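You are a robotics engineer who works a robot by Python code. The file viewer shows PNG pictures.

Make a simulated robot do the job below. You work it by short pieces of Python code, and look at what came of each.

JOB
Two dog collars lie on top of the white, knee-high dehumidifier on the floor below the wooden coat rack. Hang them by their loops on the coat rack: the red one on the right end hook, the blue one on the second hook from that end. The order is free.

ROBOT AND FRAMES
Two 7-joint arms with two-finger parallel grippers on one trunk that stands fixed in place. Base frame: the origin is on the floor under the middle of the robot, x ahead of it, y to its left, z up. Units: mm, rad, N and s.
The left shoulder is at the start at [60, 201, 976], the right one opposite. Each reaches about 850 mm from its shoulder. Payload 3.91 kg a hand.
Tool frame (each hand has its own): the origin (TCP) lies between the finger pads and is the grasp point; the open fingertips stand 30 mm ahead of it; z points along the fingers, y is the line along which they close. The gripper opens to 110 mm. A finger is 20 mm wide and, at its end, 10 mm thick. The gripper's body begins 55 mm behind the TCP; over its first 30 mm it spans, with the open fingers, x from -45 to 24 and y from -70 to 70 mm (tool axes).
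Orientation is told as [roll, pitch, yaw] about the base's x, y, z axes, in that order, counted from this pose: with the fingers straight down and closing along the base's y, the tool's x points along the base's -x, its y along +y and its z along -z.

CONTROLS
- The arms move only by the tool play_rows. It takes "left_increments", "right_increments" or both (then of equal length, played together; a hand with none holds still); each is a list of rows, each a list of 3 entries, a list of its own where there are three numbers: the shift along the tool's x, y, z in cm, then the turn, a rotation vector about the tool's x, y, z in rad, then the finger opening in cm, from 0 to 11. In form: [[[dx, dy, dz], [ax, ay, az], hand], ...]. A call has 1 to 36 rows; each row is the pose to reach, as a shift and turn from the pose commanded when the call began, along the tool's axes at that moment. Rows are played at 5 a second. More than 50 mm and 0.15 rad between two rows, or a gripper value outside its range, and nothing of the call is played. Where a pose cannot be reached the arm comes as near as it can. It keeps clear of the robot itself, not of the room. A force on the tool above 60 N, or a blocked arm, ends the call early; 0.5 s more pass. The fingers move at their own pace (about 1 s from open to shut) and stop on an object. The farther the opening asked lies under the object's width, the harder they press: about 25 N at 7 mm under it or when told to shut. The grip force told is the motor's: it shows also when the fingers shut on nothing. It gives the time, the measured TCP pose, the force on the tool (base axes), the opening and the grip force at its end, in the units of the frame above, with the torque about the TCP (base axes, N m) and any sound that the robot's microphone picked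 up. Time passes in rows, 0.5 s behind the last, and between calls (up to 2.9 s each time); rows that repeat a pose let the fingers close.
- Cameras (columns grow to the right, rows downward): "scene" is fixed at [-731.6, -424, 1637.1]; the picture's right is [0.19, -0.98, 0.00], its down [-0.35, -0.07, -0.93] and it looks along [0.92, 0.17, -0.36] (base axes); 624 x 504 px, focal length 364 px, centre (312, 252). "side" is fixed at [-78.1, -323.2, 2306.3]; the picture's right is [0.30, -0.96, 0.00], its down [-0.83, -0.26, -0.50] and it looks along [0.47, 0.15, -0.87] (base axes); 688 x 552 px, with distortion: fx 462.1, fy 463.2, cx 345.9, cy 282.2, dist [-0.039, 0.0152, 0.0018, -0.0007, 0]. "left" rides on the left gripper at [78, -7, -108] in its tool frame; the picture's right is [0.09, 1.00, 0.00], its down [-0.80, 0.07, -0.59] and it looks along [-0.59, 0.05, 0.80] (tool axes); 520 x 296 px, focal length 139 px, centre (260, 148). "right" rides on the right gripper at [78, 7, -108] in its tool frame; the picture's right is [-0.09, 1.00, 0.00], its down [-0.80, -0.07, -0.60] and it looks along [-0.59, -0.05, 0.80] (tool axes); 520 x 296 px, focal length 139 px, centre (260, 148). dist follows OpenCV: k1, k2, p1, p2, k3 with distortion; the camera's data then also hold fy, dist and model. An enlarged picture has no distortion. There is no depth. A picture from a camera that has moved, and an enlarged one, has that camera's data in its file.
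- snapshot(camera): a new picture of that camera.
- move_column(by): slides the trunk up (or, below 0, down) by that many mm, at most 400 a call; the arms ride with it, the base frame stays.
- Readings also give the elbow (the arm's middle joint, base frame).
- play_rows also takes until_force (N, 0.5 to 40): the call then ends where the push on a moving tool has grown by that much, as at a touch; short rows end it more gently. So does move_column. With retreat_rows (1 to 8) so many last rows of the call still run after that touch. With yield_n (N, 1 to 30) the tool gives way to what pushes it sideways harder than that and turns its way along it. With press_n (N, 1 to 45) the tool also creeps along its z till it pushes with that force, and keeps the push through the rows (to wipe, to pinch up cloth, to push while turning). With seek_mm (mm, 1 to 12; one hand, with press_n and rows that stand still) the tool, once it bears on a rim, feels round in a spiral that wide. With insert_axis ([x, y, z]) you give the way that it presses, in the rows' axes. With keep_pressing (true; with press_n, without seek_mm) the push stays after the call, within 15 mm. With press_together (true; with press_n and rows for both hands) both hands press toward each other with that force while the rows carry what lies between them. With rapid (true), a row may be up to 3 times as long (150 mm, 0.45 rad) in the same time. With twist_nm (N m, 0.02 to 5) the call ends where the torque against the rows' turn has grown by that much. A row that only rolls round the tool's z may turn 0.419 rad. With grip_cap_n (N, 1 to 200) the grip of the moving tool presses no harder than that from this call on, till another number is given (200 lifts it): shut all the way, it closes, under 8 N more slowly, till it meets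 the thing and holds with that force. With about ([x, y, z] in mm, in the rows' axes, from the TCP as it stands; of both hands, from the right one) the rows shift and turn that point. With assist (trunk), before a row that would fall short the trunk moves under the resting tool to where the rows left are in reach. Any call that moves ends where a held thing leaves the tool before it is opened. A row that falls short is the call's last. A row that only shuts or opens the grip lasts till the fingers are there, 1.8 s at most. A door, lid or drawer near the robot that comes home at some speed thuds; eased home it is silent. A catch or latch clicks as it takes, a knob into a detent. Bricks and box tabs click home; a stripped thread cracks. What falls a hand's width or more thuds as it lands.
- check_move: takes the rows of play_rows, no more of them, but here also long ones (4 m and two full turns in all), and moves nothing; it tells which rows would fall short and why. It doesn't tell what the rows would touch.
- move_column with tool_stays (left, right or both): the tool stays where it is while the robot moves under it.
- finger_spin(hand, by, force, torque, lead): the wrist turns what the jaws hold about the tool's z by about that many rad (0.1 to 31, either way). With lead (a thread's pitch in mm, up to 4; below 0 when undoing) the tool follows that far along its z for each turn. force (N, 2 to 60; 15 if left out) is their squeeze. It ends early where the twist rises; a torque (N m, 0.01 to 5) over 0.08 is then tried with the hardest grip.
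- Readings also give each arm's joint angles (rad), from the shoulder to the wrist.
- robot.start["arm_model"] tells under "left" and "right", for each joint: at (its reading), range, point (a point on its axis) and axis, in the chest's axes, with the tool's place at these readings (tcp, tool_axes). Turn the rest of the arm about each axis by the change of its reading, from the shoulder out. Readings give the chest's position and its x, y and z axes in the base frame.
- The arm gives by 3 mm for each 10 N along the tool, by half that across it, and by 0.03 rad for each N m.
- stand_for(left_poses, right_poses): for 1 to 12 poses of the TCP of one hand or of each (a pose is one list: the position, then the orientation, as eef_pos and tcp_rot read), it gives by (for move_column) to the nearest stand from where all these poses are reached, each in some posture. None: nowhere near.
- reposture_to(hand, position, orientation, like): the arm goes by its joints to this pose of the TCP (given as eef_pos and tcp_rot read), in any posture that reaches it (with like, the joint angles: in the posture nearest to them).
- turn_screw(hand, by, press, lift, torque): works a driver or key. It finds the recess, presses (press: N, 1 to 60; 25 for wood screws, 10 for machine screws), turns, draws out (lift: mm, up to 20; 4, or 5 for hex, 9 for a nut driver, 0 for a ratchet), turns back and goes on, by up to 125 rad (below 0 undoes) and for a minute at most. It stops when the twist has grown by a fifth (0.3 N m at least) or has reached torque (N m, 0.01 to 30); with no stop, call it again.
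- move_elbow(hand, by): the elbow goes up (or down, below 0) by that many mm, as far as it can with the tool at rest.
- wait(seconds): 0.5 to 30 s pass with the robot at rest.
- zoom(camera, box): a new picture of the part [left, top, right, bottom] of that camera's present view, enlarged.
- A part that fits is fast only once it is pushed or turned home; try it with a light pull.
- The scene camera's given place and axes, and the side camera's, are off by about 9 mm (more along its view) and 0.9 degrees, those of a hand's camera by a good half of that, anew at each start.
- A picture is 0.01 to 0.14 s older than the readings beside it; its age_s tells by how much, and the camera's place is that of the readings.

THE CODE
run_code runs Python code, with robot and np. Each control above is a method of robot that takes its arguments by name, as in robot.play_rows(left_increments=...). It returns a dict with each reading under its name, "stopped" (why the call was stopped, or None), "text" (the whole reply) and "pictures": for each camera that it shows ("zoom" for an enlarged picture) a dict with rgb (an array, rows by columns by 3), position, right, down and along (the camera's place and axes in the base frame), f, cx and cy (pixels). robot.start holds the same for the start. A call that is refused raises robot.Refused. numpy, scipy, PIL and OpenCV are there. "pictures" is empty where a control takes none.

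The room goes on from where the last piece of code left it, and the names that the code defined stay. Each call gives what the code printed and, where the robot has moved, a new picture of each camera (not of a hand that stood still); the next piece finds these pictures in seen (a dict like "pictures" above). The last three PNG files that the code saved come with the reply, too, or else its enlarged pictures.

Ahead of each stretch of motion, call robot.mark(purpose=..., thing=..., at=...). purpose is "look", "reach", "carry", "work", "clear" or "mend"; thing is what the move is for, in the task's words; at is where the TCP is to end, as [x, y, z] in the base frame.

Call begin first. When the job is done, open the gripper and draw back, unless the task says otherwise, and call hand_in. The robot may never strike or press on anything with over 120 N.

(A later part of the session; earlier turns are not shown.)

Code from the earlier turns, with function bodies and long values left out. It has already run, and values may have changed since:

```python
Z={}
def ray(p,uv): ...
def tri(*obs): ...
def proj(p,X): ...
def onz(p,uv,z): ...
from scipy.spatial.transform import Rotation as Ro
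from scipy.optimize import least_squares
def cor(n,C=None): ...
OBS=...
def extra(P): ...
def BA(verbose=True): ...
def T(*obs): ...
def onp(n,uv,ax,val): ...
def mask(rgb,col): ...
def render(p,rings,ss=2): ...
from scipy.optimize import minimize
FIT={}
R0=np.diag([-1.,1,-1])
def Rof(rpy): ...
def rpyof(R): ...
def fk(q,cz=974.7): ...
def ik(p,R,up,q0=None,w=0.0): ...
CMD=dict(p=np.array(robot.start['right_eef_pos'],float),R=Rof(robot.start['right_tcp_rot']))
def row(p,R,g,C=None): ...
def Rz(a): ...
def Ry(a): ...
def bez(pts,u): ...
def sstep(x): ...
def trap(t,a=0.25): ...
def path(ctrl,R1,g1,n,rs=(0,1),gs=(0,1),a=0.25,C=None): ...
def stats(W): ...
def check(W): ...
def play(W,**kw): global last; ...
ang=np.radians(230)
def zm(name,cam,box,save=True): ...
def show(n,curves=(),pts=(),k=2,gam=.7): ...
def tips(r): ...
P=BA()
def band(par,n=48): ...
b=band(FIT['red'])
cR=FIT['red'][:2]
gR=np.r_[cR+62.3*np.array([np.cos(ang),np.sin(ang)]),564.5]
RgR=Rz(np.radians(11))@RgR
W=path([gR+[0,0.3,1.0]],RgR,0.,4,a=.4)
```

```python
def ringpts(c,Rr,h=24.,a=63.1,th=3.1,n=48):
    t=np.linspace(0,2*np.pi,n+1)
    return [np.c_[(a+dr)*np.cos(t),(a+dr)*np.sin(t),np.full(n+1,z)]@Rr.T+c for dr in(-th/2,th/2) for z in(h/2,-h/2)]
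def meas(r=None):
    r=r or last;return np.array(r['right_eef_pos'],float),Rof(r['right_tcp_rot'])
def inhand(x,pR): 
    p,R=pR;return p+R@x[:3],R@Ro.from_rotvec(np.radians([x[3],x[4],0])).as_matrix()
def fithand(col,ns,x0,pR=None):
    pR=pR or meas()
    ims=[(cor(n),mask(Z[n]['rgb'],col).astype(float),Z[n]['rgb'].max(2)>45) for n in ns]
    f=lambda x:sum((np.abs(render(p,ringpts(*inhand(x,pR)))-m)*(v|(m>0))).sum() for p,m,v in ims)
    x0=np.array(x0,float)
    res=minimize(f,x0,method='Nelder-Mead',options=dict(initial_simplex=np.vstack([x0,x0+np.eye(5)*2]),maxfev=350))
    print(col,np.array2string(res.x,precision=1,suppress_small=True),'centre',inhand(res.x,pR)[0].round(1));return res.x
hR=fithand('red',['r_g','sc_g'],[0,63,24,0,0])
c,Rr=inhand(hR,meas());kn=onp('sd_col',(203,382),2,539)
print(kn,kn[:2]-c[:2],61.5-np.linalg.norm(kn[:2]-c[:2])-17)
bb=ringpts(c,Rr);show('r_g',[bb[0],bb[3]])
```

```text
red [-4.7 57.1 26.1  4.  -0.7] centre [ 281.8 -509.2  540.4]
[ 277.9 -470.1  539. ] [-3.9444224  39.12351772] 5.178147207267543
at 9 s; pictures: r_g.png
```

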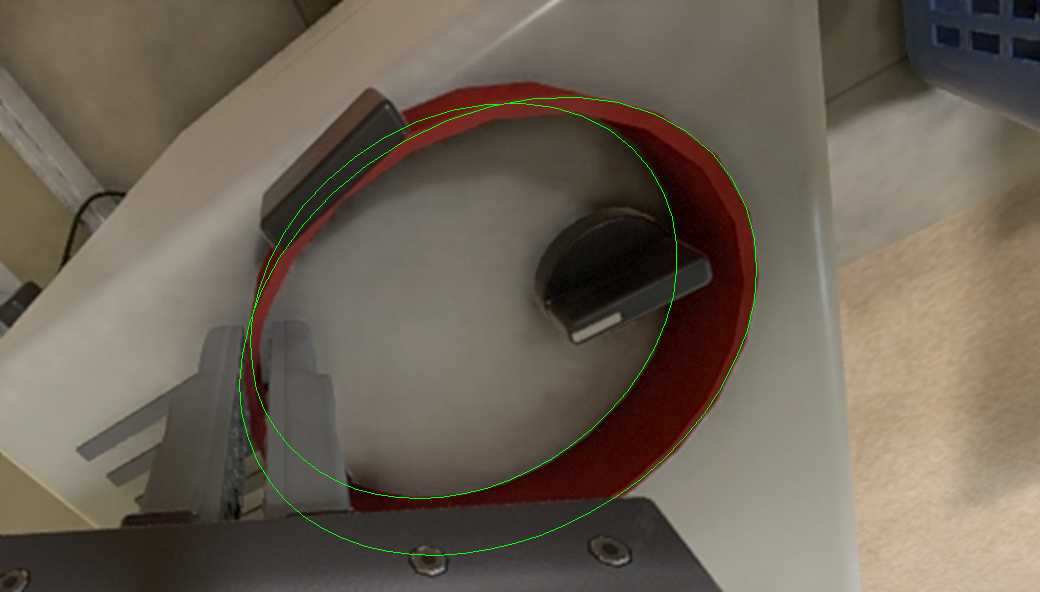

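```python
def fitedges(E,x0,pR=None,k=2):
    pR=pR or meas()
    cc={n:cor(n) for n,_,_ in E}
    def f(x):
        bb=ringpts(*inhand(x,pR),n=1440);r=[]
        for n,i,pts in E:
            q=proj(cc[n],bb[i])*k
            for u in pts:
                j=np.argmin(np.linalg.norm(q[:-1]-u,axis=1));t=q[j+1]-q[j];t/=np.linalg.norm(t);d=u-q[j]
                r.append(t[0]*d[1]-t[1]*d[0])
        return np.array(r)
    res=least_squares(f,x0,diff_step=None);print(res.x.round(1),res.fun.round(0));return res.x
E=[('r_g',3,[(758,290),(752,220),(745,340),(718,392),(680,442),(632,487)]),
('r_g',0,[(660,350),(640,392),(607,428),(568,460),(522,483),(470,497),(420,497),(375,488)]),
('r_g',2,[(530,82),(455,89)]),('r_g',1,[(570,113),(490,121),(412,153)]),
('sc_g',3,[(450,511),(405,523),(360,545),(328,578),(308,620)]),
('sc_g',1,[(360,760),(430,810),(500,833),(580,832),(640,808)]),
('sc_g',2,[(308,770),(335,815),(380,858),(440,888),(600,890),(650,862)]),
('sc_g',0,[(470,574),(420,581),(380,600),(345,630)])]
hR=fitedges(E,[0,63,24,0,0])
c,Rr=inhand(hR,meas());print(c,Rr[:,2],kn[:2]-c[:2],61.5-np.linalg.norm(kn[:2]-c[:2])-17)
bb=ringpts(c,Rr);show('r_g',bb);show('sc_g',bb)
```

```text
[-3.9 55.6 24.4  3.4 -0.8] [ -1.  -1.   0.   2.   2.   0.  -5. -10.  -9.  -9.  -7.  -4.   3.   8.
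  -3.  -1.   1.   1.   4.   3.   5.   5.   7.   7.   3.   1.  -1.  -1.
   0.  -2.  -3.  -5.  -3.   4.   8.   3.   3.   6.   8.]
[ 280.35487154 -510.13783082  542.1849688 ] [-0.01839738 -0.05492985 -0.99832071] [-2.45487154 40.03783082] 4.386981032622423
at 9 s; pictures: r_g.png, sc_g.png
```

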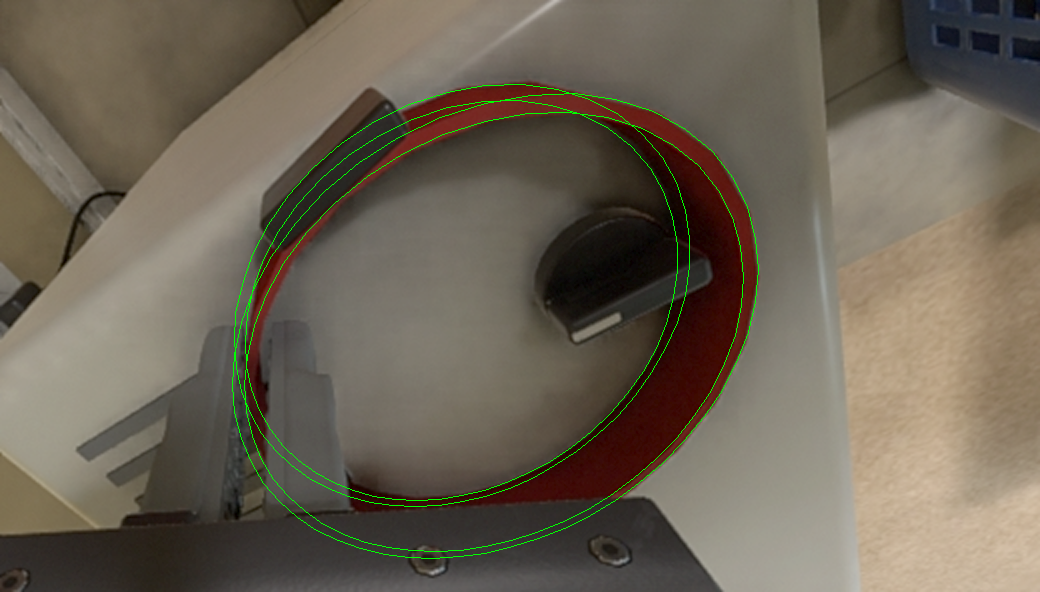

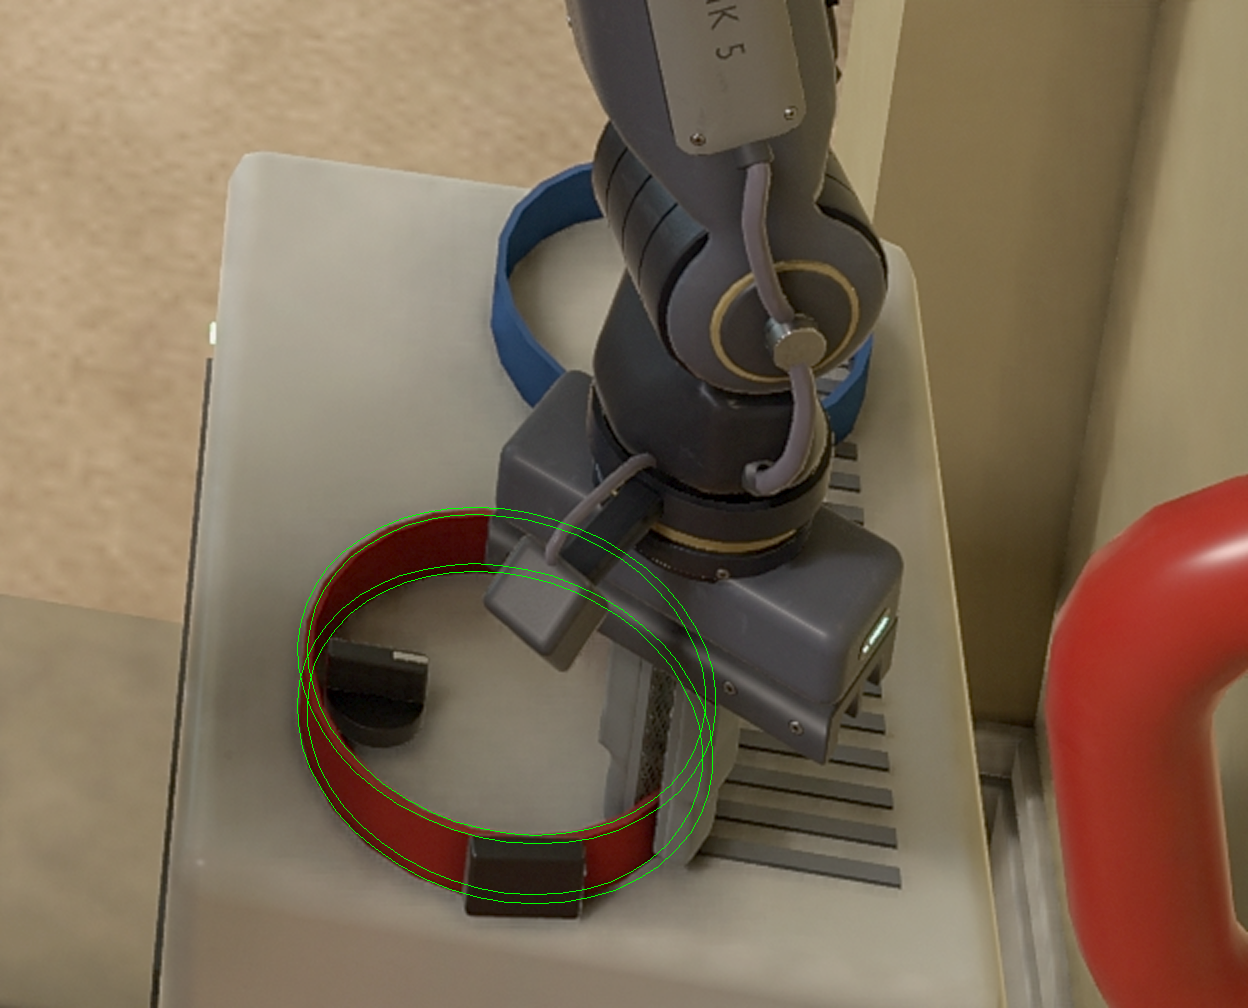

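```python
p0=CMD['p'].copy()
W=path([p0+[2,12,12],p0+[3,14,70]],RgR,0.,7,a=.4)
robot.mark(purpose='carry',thing='red dog collar',at=(p0+[3,14,210]).tolist())
r=play(W)
if r['stopped'] is None and np.linalg.norm(r['right_contact_force'])<3 and r['right_grip_width']>2:
    last=r=robot.move_column(by=140);print(r['text'])
    CMD['p']=CMD['p']+[0,0,140]
zm('r_l','right',[200,40,440,190],False);zm('sc_l','scene',[350,335,445,425],False)
show('r_l');show('sc_l')
```

```text
time: 10.5
left_eef_pos: [420.6, 200.3, 1214.0]
left_tcp_rot: [0.001, 0.002, 0.0]
left_contact_force: [-0.5, -0.1, -0.2]
left_ft_torque: [0.02, 0.01, 0.0]
left_grip_width: 110.1
left_grasp_force: 0.1
left_joint angles: [-0.51, 0.278, -0.162, 0.997, -0.309, 1.977, 0.243]
left_elbow: [142.1, 270.8, 1298.2]
right_eef_pos: [251.2, -541.9, 635.4]
right_tcp_rot: [-0.001, 0.003, -0.5]
right_contact_force: [0.6, -0.1, -0.4]
right_ft_torque: [-0.02, 0.02, 0.02]
right_grip_width: 4.6
right_grasp_force: 25.1
right_joint angles: [0.84, 0.785, -0.335, 1.77, 0.195, 0.312, -0.723]
right_elbow: [219.7, -453.3, 1138.3]
right joints allow a turn about the tool's z of: [4.538, -3.316]
trunk travel left (down, up): [-420.0, 170.0]
chest position: [2.1, -0.1, 975.7]
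chest axes: [[1.0, 0.0, -0.0015], [0.0, 1.0, 0.0009], [0.0015, -0.0009, 1.0]]
STOP None err [-0.5  0.9 -0.1] [0.001 0.003 0.006]
time: 12.8
left_eef_pos: [420.5, 200.0, 1353.9]
left_tcp_rot: [0.0, 0.002, 0.0]
left_contact_force: [0.4, 0.1, -0.6]
left_ft_torque: [-0.02, 0.02, 0.04]
left_grip_width: 110.1
left_grasp_force: 0.1
left_joint angles: [-0.513, 0.276, -0.168, 0.997, -0.309, 1.977, 0.243]
left_elbow: [139.9, 268.3, 1436.8]
right_eef_pos: [252.9, -540.9, 775.1]
right_tcp_rot: [-0.001, 0.003, -0.5]
right_contact_force: [-0.7, -0.4, -0.5]
right_ft_torque: [-0.01, 0.0, 0.0]
right_grip_width: 3.6
right_grasp_force: 24.8
right_joint angles: [0.829, 0.789, -0.353, 1.772, 0.237, 0.312, -0.757]
right_elbow: [221.2, -444.6, 1281.9]
trunk travel left (down, up): [-560.0, 30.0]
chest position: [0.9, -1.4, 1115.5]
chest axes: [[1.0, 0.0, -0.0015], [0.0, 1.0, 0.0009], [0.0015, -0.0009, 1.0]]
at 13 s; pictures: scene, right, left, side, r_l.png, sc_l.png
```

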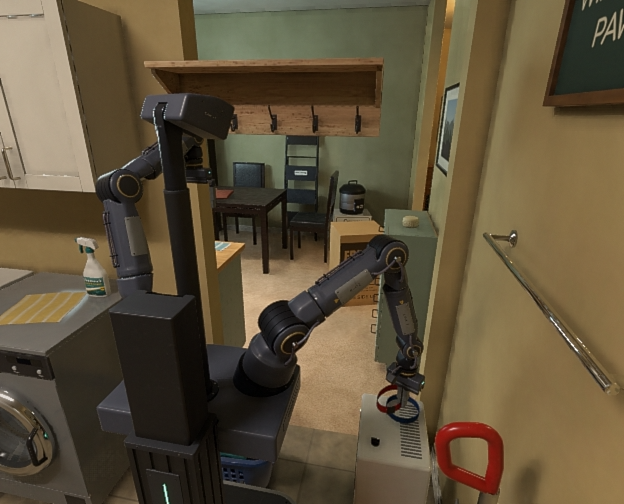

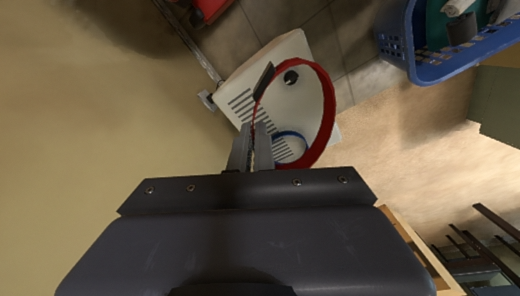

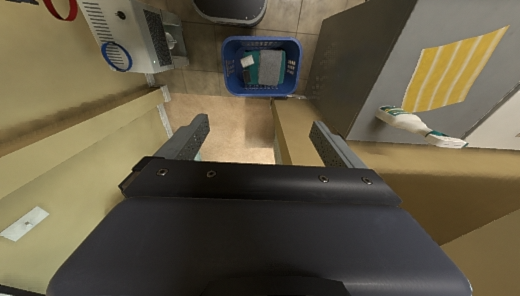

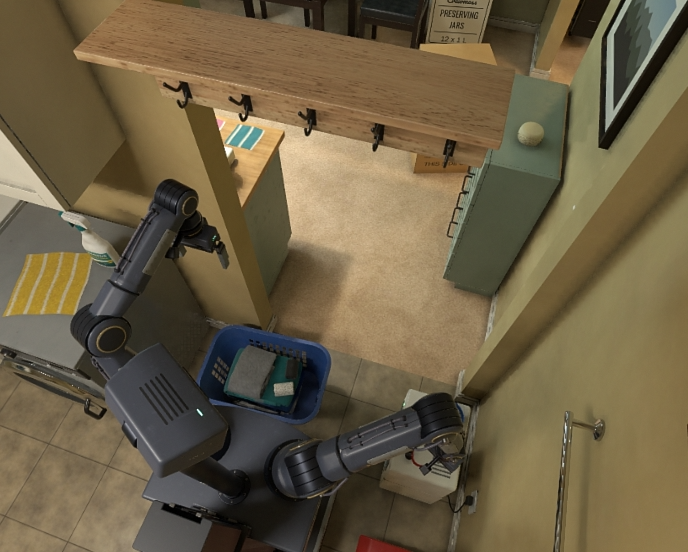

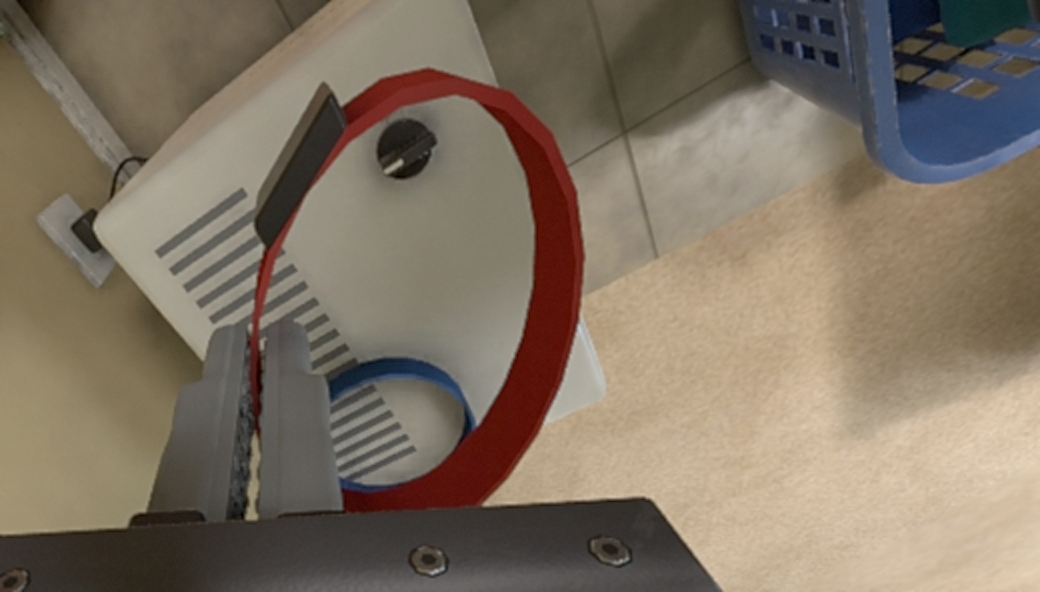

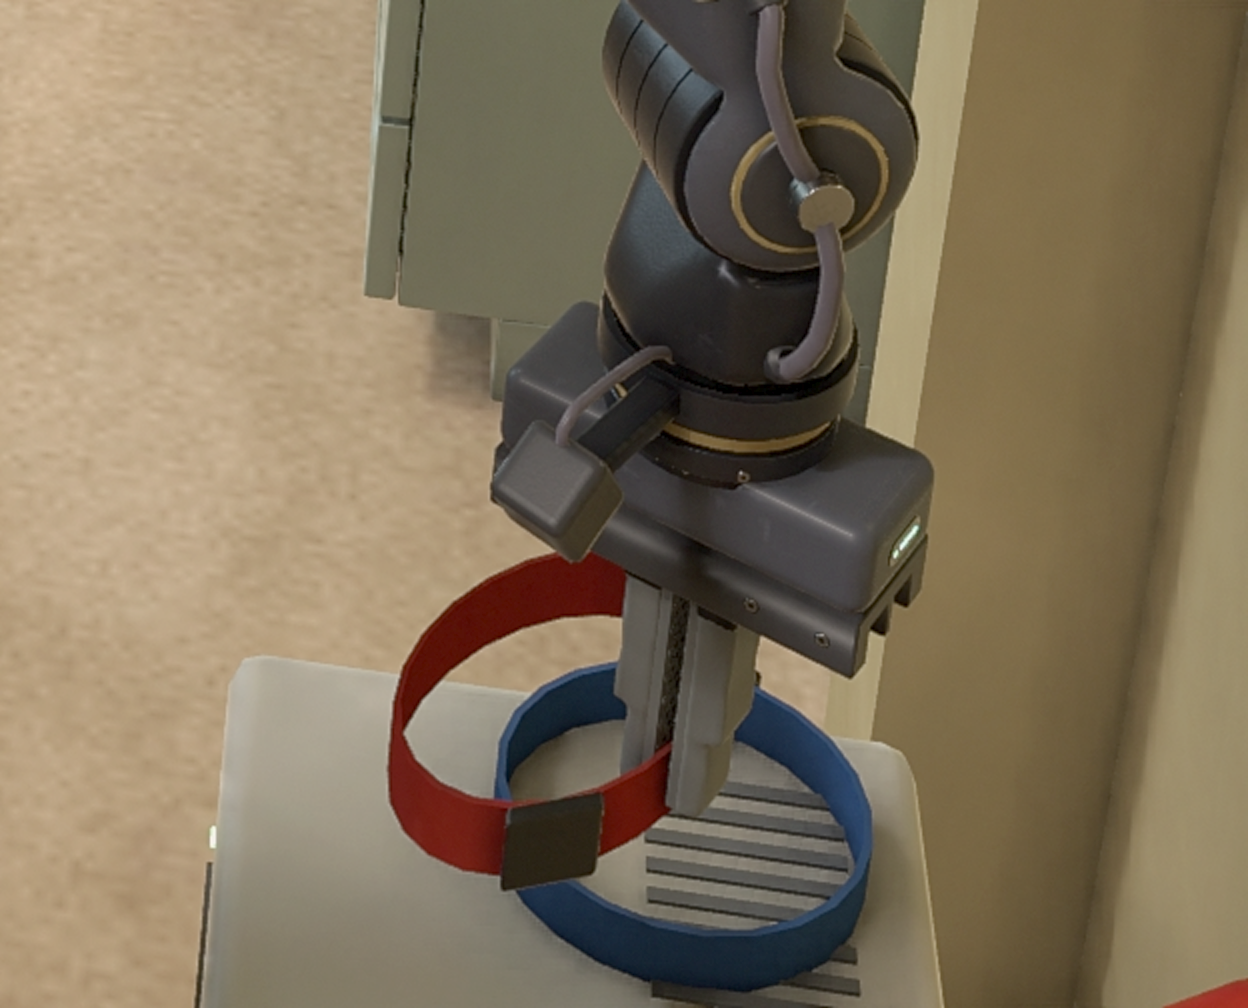

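```python
CMD['p']=meas()[0];CMD['R']=Ro.from_rotvec([0.001,0.002,0.002]).as_matrix()@CMD['R']
RhR=Ry(-np.pi/2)@Rz(np.radians(-15))@R0
preh=np.array([575,-350,1586.])
W=path([[400,-540,880],[610,-450,1200],[565,-370,1450],preh],RhR,0.,28,rs=(0.02,.85),a=.2)
def sim(W,up=140):
    q=np.array(last['right_joint angles'])
    for i,w in enumerate(W):
        q,e=ik(w[0],w[1],up,q)
        if i%3==0 or i==len(W)-1: pts=fk(q,974.7+up)[2];print(w[0].round(),q.round(2),round(e,1),pts[3].round(),pts[5].round())
sim(W);check(W)
```

```text
[ 256. -541.  777.] [ 0.81  0.79 -0.36  1.76  0.24  0.33 -0.74] 0.0 [ 225. -447. 1278.] [ 256. -541.  982.]
[ 298. -538.  813.] [ 0.67  0.74 -0.43  1.73  0.23  0.43 -0.64] 0.0 [ 238. -420. 1301.] [ 295. -538. 1018.]
[ 373. -523.  898.] [ 0.58  0.54 -0.35  1.76  0.27  0.45 -0.64] 0.0 [ 204. -391. 1355.] [ 326. -518. 1097.]
[ 440. -499.  999.] [ 0.58  0.33 -0.19  1.8   0.4   0.4  -0.72] 0.0 [ 151. -368. 1394.] [ 337. -490. 1176.]
[ 494. -472. 1107.] [ 0.61  0.18 -0.01  1.79  0.62  0.34 -0.87] 0.0 [ 108. -348. 1416.] [ 343. -461. 1245.]
[ 534. -441. 1220.] [ 0.62  0.07  0.15  1.75  0.98  0.29 -1.16] 0.0 [  79. -331. 1427.] [ 349. -433. 1308.]
[ 560. -409. 1337.] [ 0.57  0.02  0.24  1.65  1.45  0.27 -1.56] 0.0 [  64. -321. 1431.] [ 357. -406. 1367.]
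[ 572. -377. 1457.] [ 0.46  0.01  0.31  1.42  0.83  0.21 -0.91] 0.0 [  61. -318. 1432.] [ 367. -377. 1457.]
[ 574. -356. 1553.] [ 0.21  0.08  0.26  1.08 -0.12  0.42 -0.  ] 0.0 [  84. -322. 1430.] [ 369. -356. 1553.]
[ 575. -350. 1586.] [ 0.13  0.13  0.26  0.91 -0.24  0.54  0.09] 0.0 [ 103. -322. 1428.] [ 370. -350. 1586.]
(28, np.float64(41.3), 0.1) every row is in reach
at 13 s; pictures: scene, side
```

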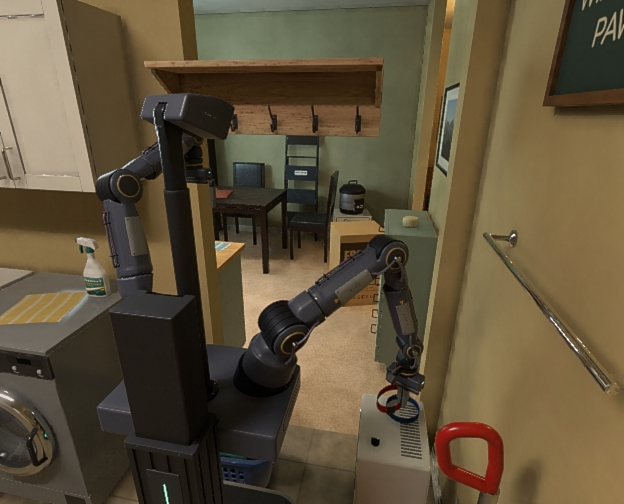

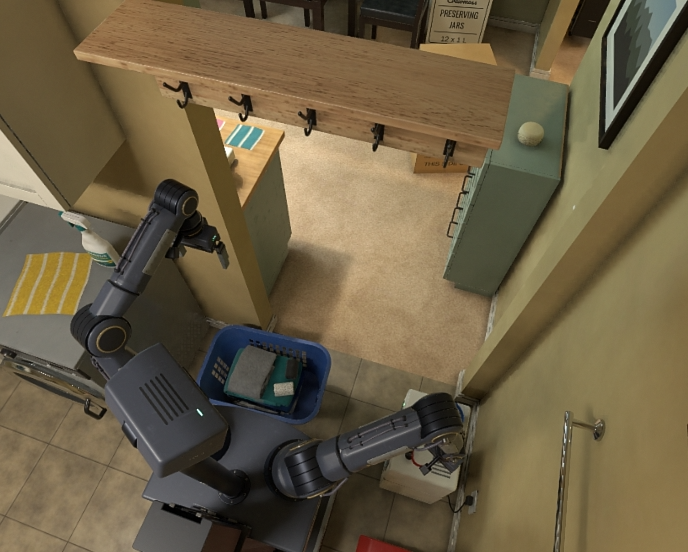

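```python
W=path([[380,-530,900],[560,-450,1200],[570,-370,1450],preh],RhR,0.,28,rs=(0.12,1.0),a=.2)
sim(W)
if check(W):
    robot.mark(purpose='carry',thing='red dog collar',at=preh.tolist())
    r=play(W)
    zm('r_h','right',[200,40,440,220],False);zm('sc_h','scene',[305,70,415,170],False);zm('sd_h','side',[380,110,500,230],False)
    for n in['r_h','sc_h','sd_h']: show(n,pts=[P['h1ball'],P['h2ball'],P['h1BL'],P['h1BR']])
```

```text
[ 255. -541.  778.] [ 0.81  0.79 -0.36  1.76  0.24  0.33 -0.74] 0.0 [ 225. -447. 1278.] [ 256. -541.  983.]
[ 292. -535.  818.] [ 0.65  0.73 -0.45  1.75  0.21  0.44 -0.63] 0.0 [ 237. -416. 1306.] [ 293. -536. 1023.]
[ 359. -518.  907.] [ 0.39  0.58 -0.56  1.69  0.14  0.65 -0.43] 0.0 [ 231. -365. 1356.] [ 352. -518. 1112.]
[ 420. -495. 1010.] [ 0.25  0.36 -0.53  1.7   0.14  0.67 -0.38] 0.0 [ 173. -337. 1403.] [ 363. -489. 1207.]
[ 472. -467. 1117.] [ 0.13  0.17 -0.47  1.68  0.14  0.63 -0.32] 0.0 [ 116. -322. 1425.] [ 363. -458. 1290.]
[ 514. -438. 1228.] [ 0.02  0.05 -0.4   1.61  0.12  0.57 -0.24] 0.0 [  77. -317. 1432.] [ 361. -428. 1364.]
[ 546. -407. 1342.] [-0.07  0.   -0.32  1.49  0.1   0.48 -0.18] 0.0 [  60. -317. 1433.] [ 361. -399. 1430.]
[ 566. -377. 1459.] [-0.14  0.01 -0.25  1.32  0.1   0.39 -0.17] 0.0 [  63. -317. 1433.] [ 364. -373. 1492.]
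[ 574. -356. 1554.] [-0.21  0.08 -0.22  1.06  0.    0.44 -0.07] 0.0 [  85. -312. 1433.] [ 369. -355. 1556.]
[ 575. -350. 1586.] [-0.24  0.13 -0.22  0.91 -0.05  0.53 -0.02] 0.0 [ 101. -306. 1433.] [ 370. -350. 1586.]
(28, np.float64(40.7), 0.095) every row is in reach
time: 19.2
left_eef_pos: [419.7, 200.7, 1354.6]
left_tcp_rot: [0.0, 0.002, 0.0]
left_contact_force: [0.3, 0.3, 0.6]
left_ft_torque: [-0.03, 0.01, -0.02]
left_grip_width: 110.1
left_grasp_force: 0.1
left_joint angles: [-0.513, 0.278, -0.166, 0.995, -0.309, 1.979, 0.243]
left_elbow: [142.1, 270.2, 1436.5]
right_eef_pos: [572.0, -349.4, 1586.8]
right_tcp_rot: [1.575, -1.31, -1.574]
right_contact_force: [0.8, -0.2, -2.0]
right_ft_torque: [-0.05, 0.0, 0.01]
right_grip_width: 3.2
right_grasp_force: 24.9
right_joint angles: [-0.213, 0.11, -0.164, 0.929, -0.093, 0.534, 0.009]
right_elbow: [95.7, -308.3, 1435.1]
right joints allow a turn about the tool's z of: [3.142, -2.967]
trunk travel left (down, up): [-560.0, 30.0]
chest position: [1.2, 0.0, 1115.2]
chest axes: [[1.0, 0.0, -0.0015], [0.0, 1.0, 0.0003], [0.0015, -0.0003, 1.0]]
STOP None err [-3.   0.6  0.8] [-0.001 -0.001  0.001]
at 19 s; pictures: scene, right, side, r_h.png, sc_h.png, sd_h.png
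```

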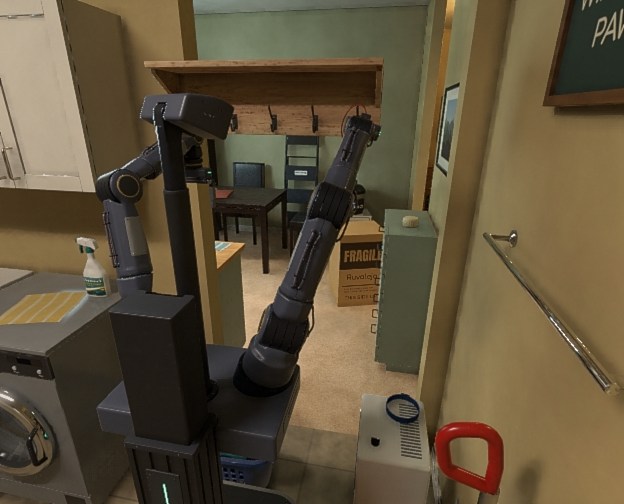

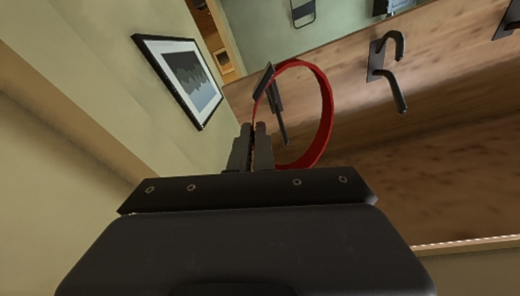

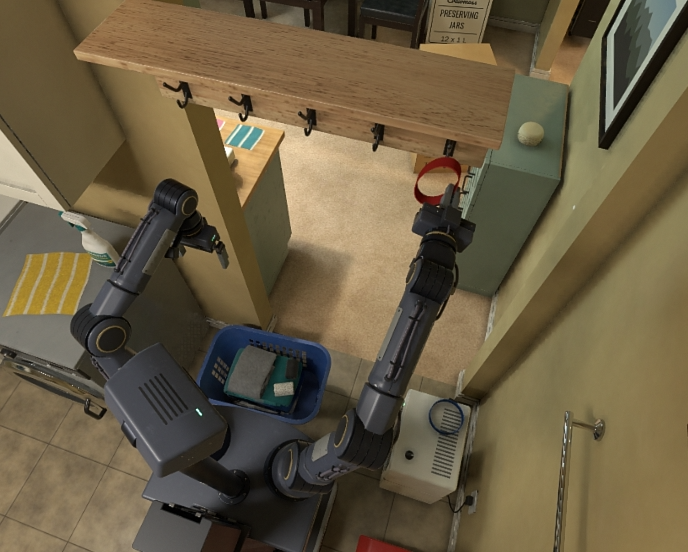

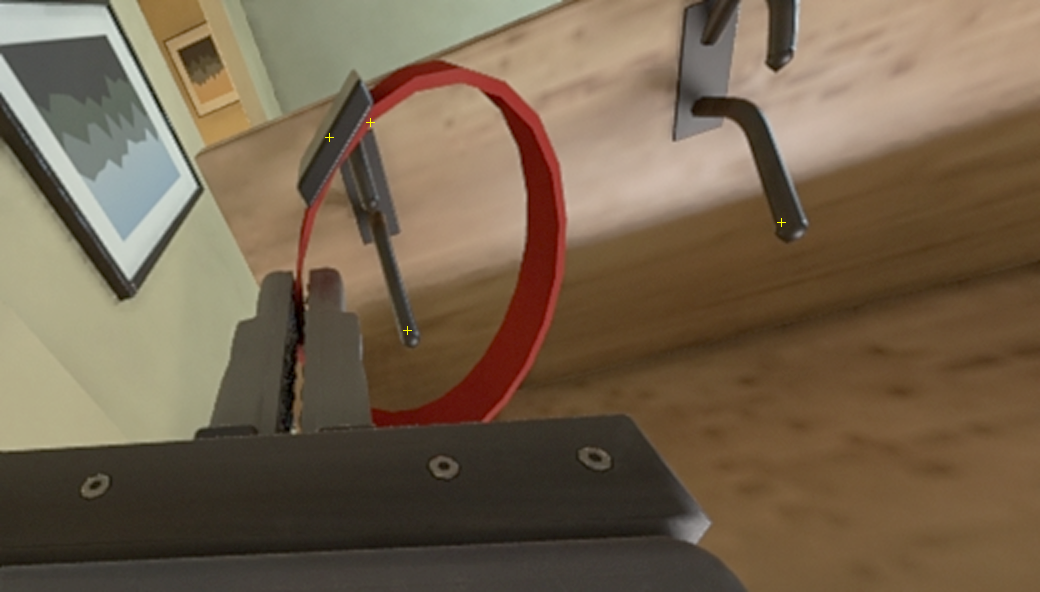

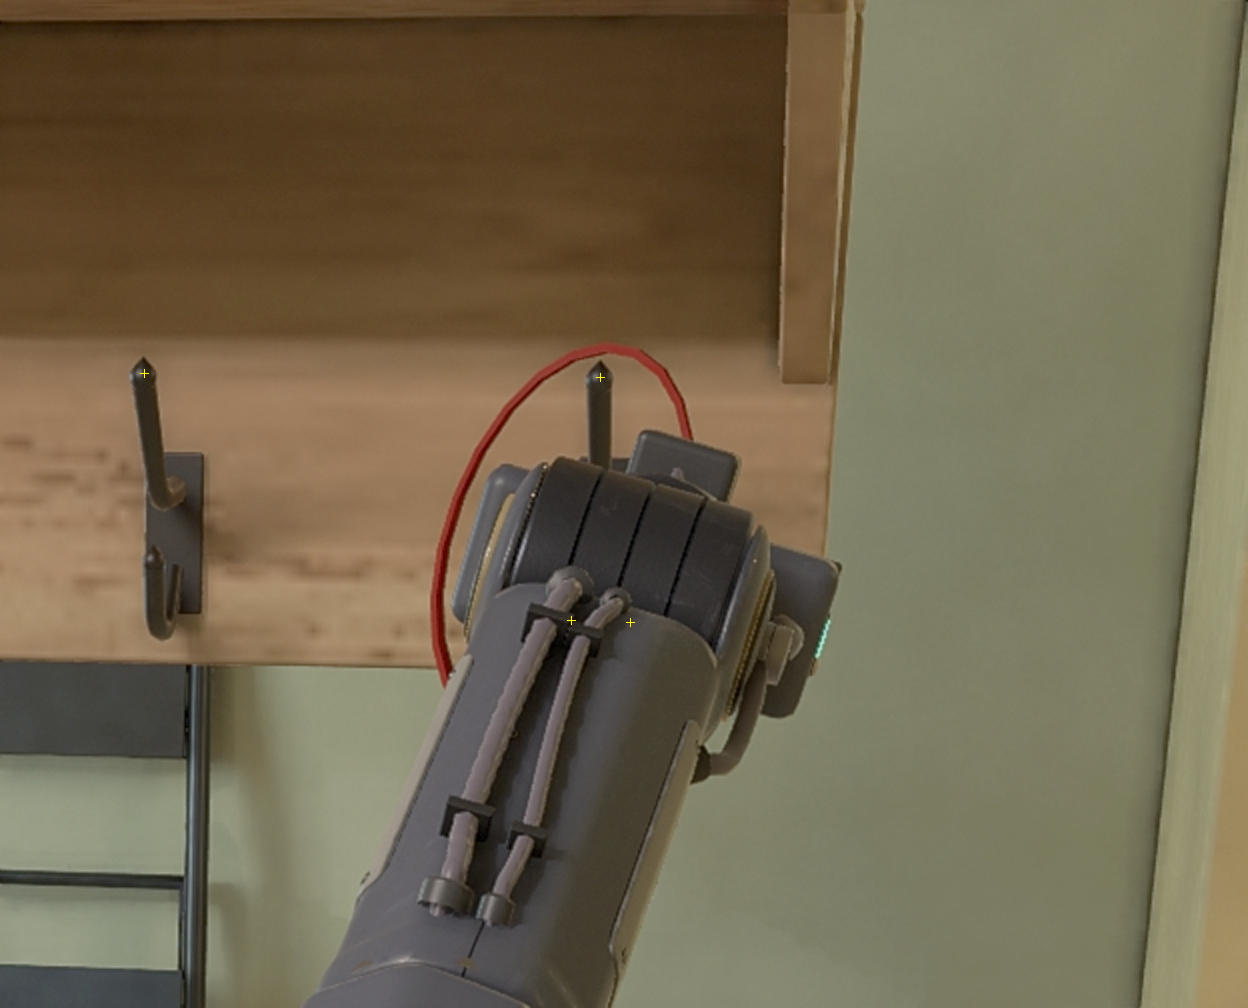

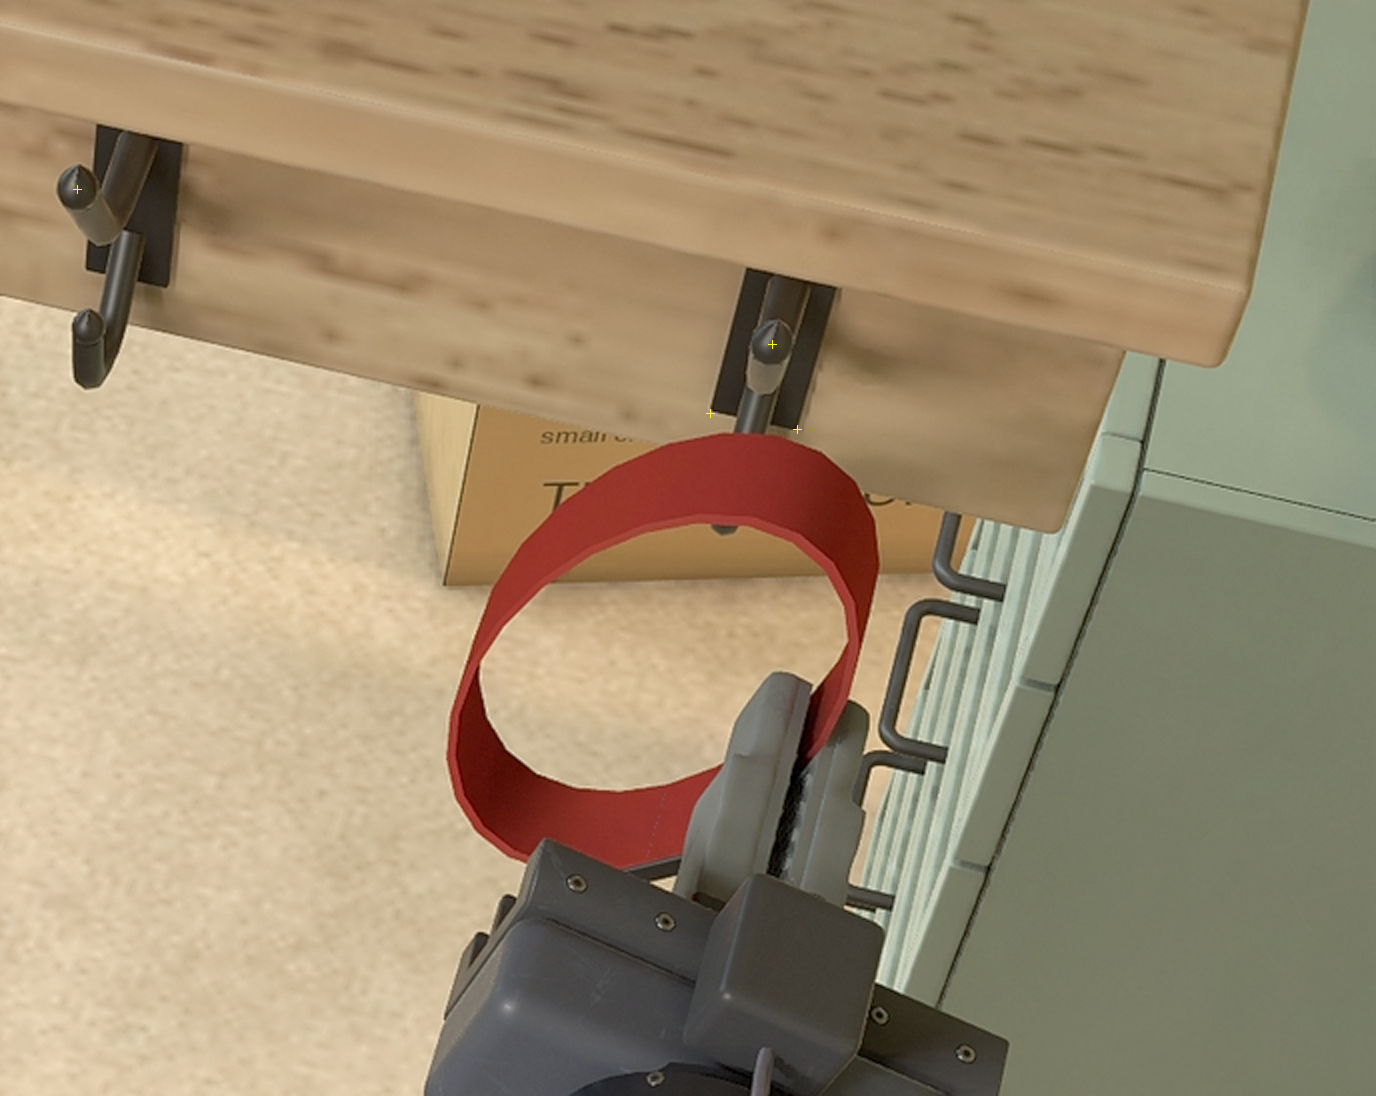

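```python
OBS['h1ball'].append(('r_h',(411/2,337/2)));OBS['h2ball'].append(('r_h',(791/2,229/2)))
OBS['h2TR']=[('r_h',(676/2,140/2)),('sc_h',(202/2,454/2))]
P=BA(False)
for k in['h1ball','h1tip','h2ball','h2tip','h1BL','h1BR','h2BR','h2TR','knob','gfl']: print(k,P[k].round(1),T(*OBS[k])[1])
print('near edge top',T(('sc_h',(610/2,345/2)),('sd_h',(748/2,514/2))))
print('far edge top',T(('sc_h',(610/2,345/2)),('sd_h',(765/2,433/2))))
for uv in[(440,600),(460,510),(505,425),(545,382),(575,362),(607,353),(635,358),(660,378),(678,410)]: print(onp('sc_h',np.array(uv)/2,0,588))
for uv in[(460,765),(490,830),(530,857),(630,865),(680,855)]: print('sd',onp('sd_h',np.array(uv)/2,0,585))
for uv in [(60,180),(95,199),(125,215),(138,213),(150,198),(168,168),(141,281),(167,316)]: print('prof',onp('sd_hkL',uv,1,P['h5ball'][1]))
```

```text
h1ball [ 647.7 -319.7 1650.7] [0.3, 0.2, 0.1]
h1tip [ 648.1 -319.2 1656. ] [0.3, 0.3]
h2ball [ 647.4 -159.6 1650.7] [0.1, 0.2, 0.2]
h2tip [ 647.8 -159.2 1656. ] [0.3, 0.3]
h1BL [ 711.  -308.8 1567.9] [0.3, 0.3]
h1BR [ 712.3 -330.4 1567.6] [0.0, 0.0]
h2BR [ 712.  -170.2 1567.5] [0.3, 0.3]
h2TR [ 708.7 -170.3 1623.8] [0.0, 0.0]
knob [ 278.9 -485.6  554.3] [0.2, 0.5, 0.9, 0.3, 0.0]
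gfl [ 486.1 -560.4  529.8] [0.3, 0.6, 0.3, 0.1]
near edge top (array([ 586.7, -325.8, 1659.7]), [1.3, 1.3])
far edge top (array([ 610.7, -324.4, 1660.1]), [1.0, 1.0])
[ 588.  -274.1 1579.4]
[ 588.  -279.7 1608.2]
[ 588.  -293.6 1634.9]
[ 588.  -306.2 1648.3]
[ 588.  -315.8 1654.5]
[ 588.  -326.1 1657.3]
[ 588.  -335.4 1655.9]
[ 588.  -343.9 1649.8]
[ 588.  -350.4 1640.1]
sd [ 585.  -275.6 1564.2]
sd [ 585.  -285.7 1544.7]
sd [ 585.  -296.3 1538.7]
sd [ 585.  -319.6 1544.4]
sd [ 585.  -330.2 1551.9]
prof [ 647.7  320.2 1650.3]
prof [ 662.3  320.2 1631.8]
prof [ 675.4  320.2 1615.3]
prof [ 683.   320.2 1610.7]
prof [ 692.8  320.2 1610.5]
prof [ 709.2  320.2 1612.5]
prof [ 670.8  320.2 1588.2]
prof [ 678.4  320.2 1565.6]
at 19 s; pictures: none, as the robot has not moved
```

```python
pm,Rm=meas();CMD['p']=pm+[0.5,0,0]
def dens(Q,k=12):
    Q=np.array(Q,float);return np.vstack([np.linspace(a,b,k,endpoint=False) for a,b in zip(Q,Q[1:])]+[Q[-1:]])
edge=dens([onp('sc_h',np.array(uv)/2,0,587) for uv in[(445,600),(464,510),(507,427),(545,382),(575,362),(607,353),(635,358),(660,378),(678,410),(684,440)]])
loopT=np.vstack([(edge+[d,0,0]-pm)@Rm for d in np.linspace(0,24,9)])
def hook(y):
    up=dens([[647.7,y,1651.5],[662.3,y,1631.8],[675.4,y,1615.3],[683,y,1610.7],[692.8,y,1610.5],[709,y,1612.5]])
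    lo=dens([[670.8,y,1589],[672.6,y,1573],[678.4,y,1565.6],[691.5,y,1564.3],[701,y,1571],[709,y,1582]])
    return up,lo
from scipy.spatial import cKDTree
def fingers(w): return np.array([[x,s*(w/2+t),z] for x in np.linspace(-13,13,7) for s in(-1,1) for t in(0,8,16) for z in np.linspace(-30,30,13)])
def clear(W,y,loopT):
    up,lo=hook(y);t=cKDTree(np.vstack([up,lo]))
    for p,R,g in W:
        L=loopT@R.T+p;F=fingers(max(g*10,3))@R.T+p
        print(p.round(1),'loop',round(t.query(L)[0].min()-4.5,1),'fing',round(t.query(F)[0].min()-4.5,1),'xmax',L[:,0].max().round(1))
Rh2=Ry(-np.pi/2)@Rz(np.radians(3))@R0
L=loopT@Rh2.T;top=L[L[:,2]>L[:,2].max()-1.5].mean(0);print(top,L[:,2].max())
yT=-319.7-top[1];zT=-L[:,2].max()
def spath(pts,R1,g1,n,rs=(0,1),gs=(0,1),a=.25):
    from scipy.interpolate import CubicSpline
    Q=np.array([CMD['p']]+list(pts),float);d=np.r_[0,np.cumsum(np.linalg.norm(np.diff(Q,axis=0),axis=1))];cs=CubicSpline(d/d[-1],Q,bc_type='natural')
    rv=Ro.from_matrix(CMD['R'].T@R1).as_rotvec()
    return [(cs(s),CMD['R']@Ro.from_rotvec(rv*float(trap((s-rs[0])/(rs[1]-rs[0]),.15))).as_matrix(),CMD['g']+(g1-CMD['g'])*float(np.clip((s-gs[0])/(gs[1]-gs[0]),0,1))) for s in trap(np.arange(1,n+1)/n,a)]
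W=spath([[603,yT,1667+zT],[638,yT,1666+zT],[660,yT,1645+zT],[666,yT,1624+zT]],Rh2,0,14,rs=(0,.4))
clear(W,-319.7,loopT);check(W)
```

```text
[27.08889831 36.8065336  60.68789484] 61.41503328534809
[ 573.8 -349.8 1587.8] loop 30.6 fing 60.6 xmax 612.9
[ 577.8 -351.1 1590.9] loop 27.1 fing 56.2 xmax 616.9
[ 584.4 -353.  1595.9] loop 21.8 fing 49.1 xmax 623.6
[ 593.9 -355.2 1601.7] loop 15.7 fing 40.0 xmax 633.0
[ 604.7 -356.7 1606.1] loop 12.2 fing 31.0 xmax 643.8
[ 616.5 -357.  1608.1] loop 12.9 fing 22.9 xmax 655.6
[ 628.6 -356.8 1607.4] loop 12.2 fing 17.2 xmax 667.7
[ 640.  -356.5 1603.7] loop 10.5 fing 14.5 xmax 679.1
[ 649.9 -356.4 1596.8] loop 13.2 fing 14.3 xmax 689.0
[ 657.7 -356.5 1587.7] loop 14.0 fing 14.8 xmax 696.8
[ 662.5 -356.5 1577.4] loop 11.5 fing 14.3 xmax 701.6
[ 664.7 -356.5 1569.3] loop 8.2 fing 14.3 xmax 703.8
[ 665.7 -356.5 1564.3] loop 5.9 fing 14.2 xmax 704.8
[ 666.  -356.5 1562.6] loop 5.1 fing 14.2 xmax 705.1
(14, np.float64(12.1), 0.088) every row is in reach
at 19 s; pictures: scene, side
```

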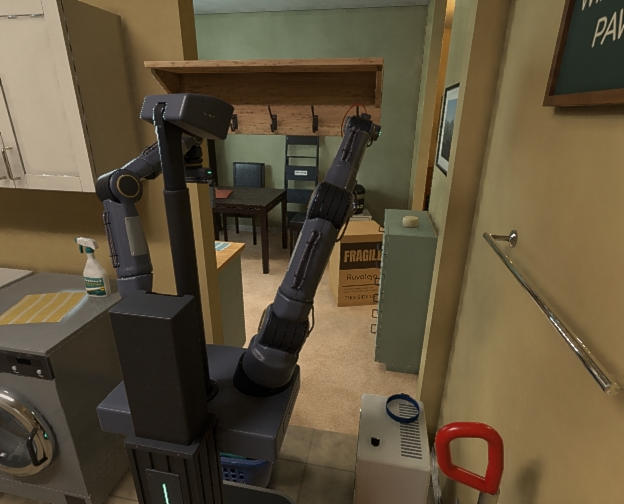

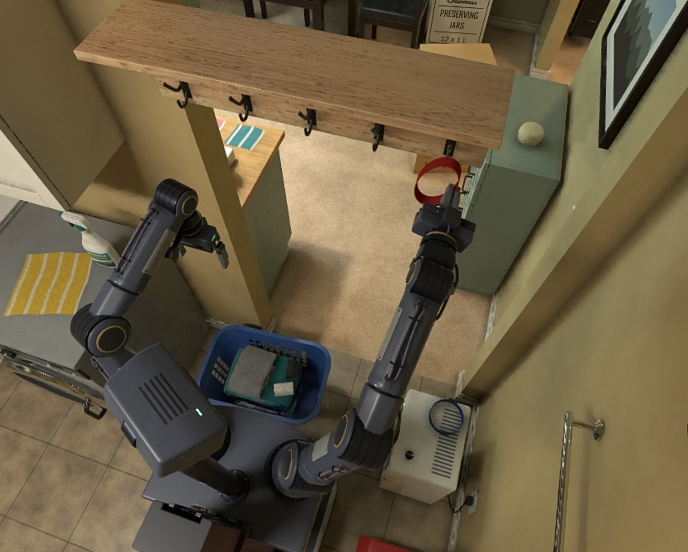

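```python
W=spath([[603,yT,1667+zT],[638,yT,1666+zT],[660,yT,1645+zT],[667.5,yT,1617+zT]],Rh2,0,14,rs=(0,.4))
robot.mark(purpose='carry',thing='red dog collar',at=W[-1][0].tolist())
r=play(W)
zm('r_h2','right',[200,20,440,220],False);zm('sc_h2','scene',[305,70,415,170],False);zm('sd_h2','side',[380,110,500,230],False)
for n in['r_h2','sc_h2','sd_h2']: show(n,pts=[P['h1ball'],P['h2ball'],P['h1BL'],P['h1BR']])
```

```text
time: 22.5
left_eef_pos: [420.0, 200.7, 1354.5]
left_tcp_rot: [0.0, 0.002, 0.0]
left_contact_force: [0.4, 0.1, -0.3]
left_ft_torque: [-0.02, 0.04, 0.02]
left_grip_width: 110.1
left_grasp_force: 0.0
left_joint angles: [-0.515, 0.276, -0.166, 0.997, -0.309, 1.979, 0.243]
left_elbow: [140.8, 270.2, 1435.1]
right_eef_pos: [666.2, -355.8, 1559.5]
right_tcp_rot: [-1.724, -1.524, 1.725]
right_contact_force: [2.9, -0.4, 4.9]
right_ft_torque: [0.21, 0.13, -0.05]
right_grip_width: 4.4
right_grasp_force: 25.0
right_joint angles: [-0.079, 0.396, -0.129, 0.648, 0.087, 0.522, -0.421]
right_elbow: [189.9, -299.3, 1414.0]
right joints allow a turn about the tool's z of: [3.665, -2.793]
trunk travel left (down, up): [-560.0, 30.0]
chest position: [1.9, -0.5, 1114.6]
chest axes: [[1.0, 0.0, -0.002], [0.0, 1.0, 0.0003], [0.002, -0.0003, 1.0]]
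STOP None err [-1.3  0.7  3.9] [ 0.006 -0.007  0.001]
at 22 s; pictures: scene, right, side, r_h2.png, sc_h2.png, sd_h2.png
```

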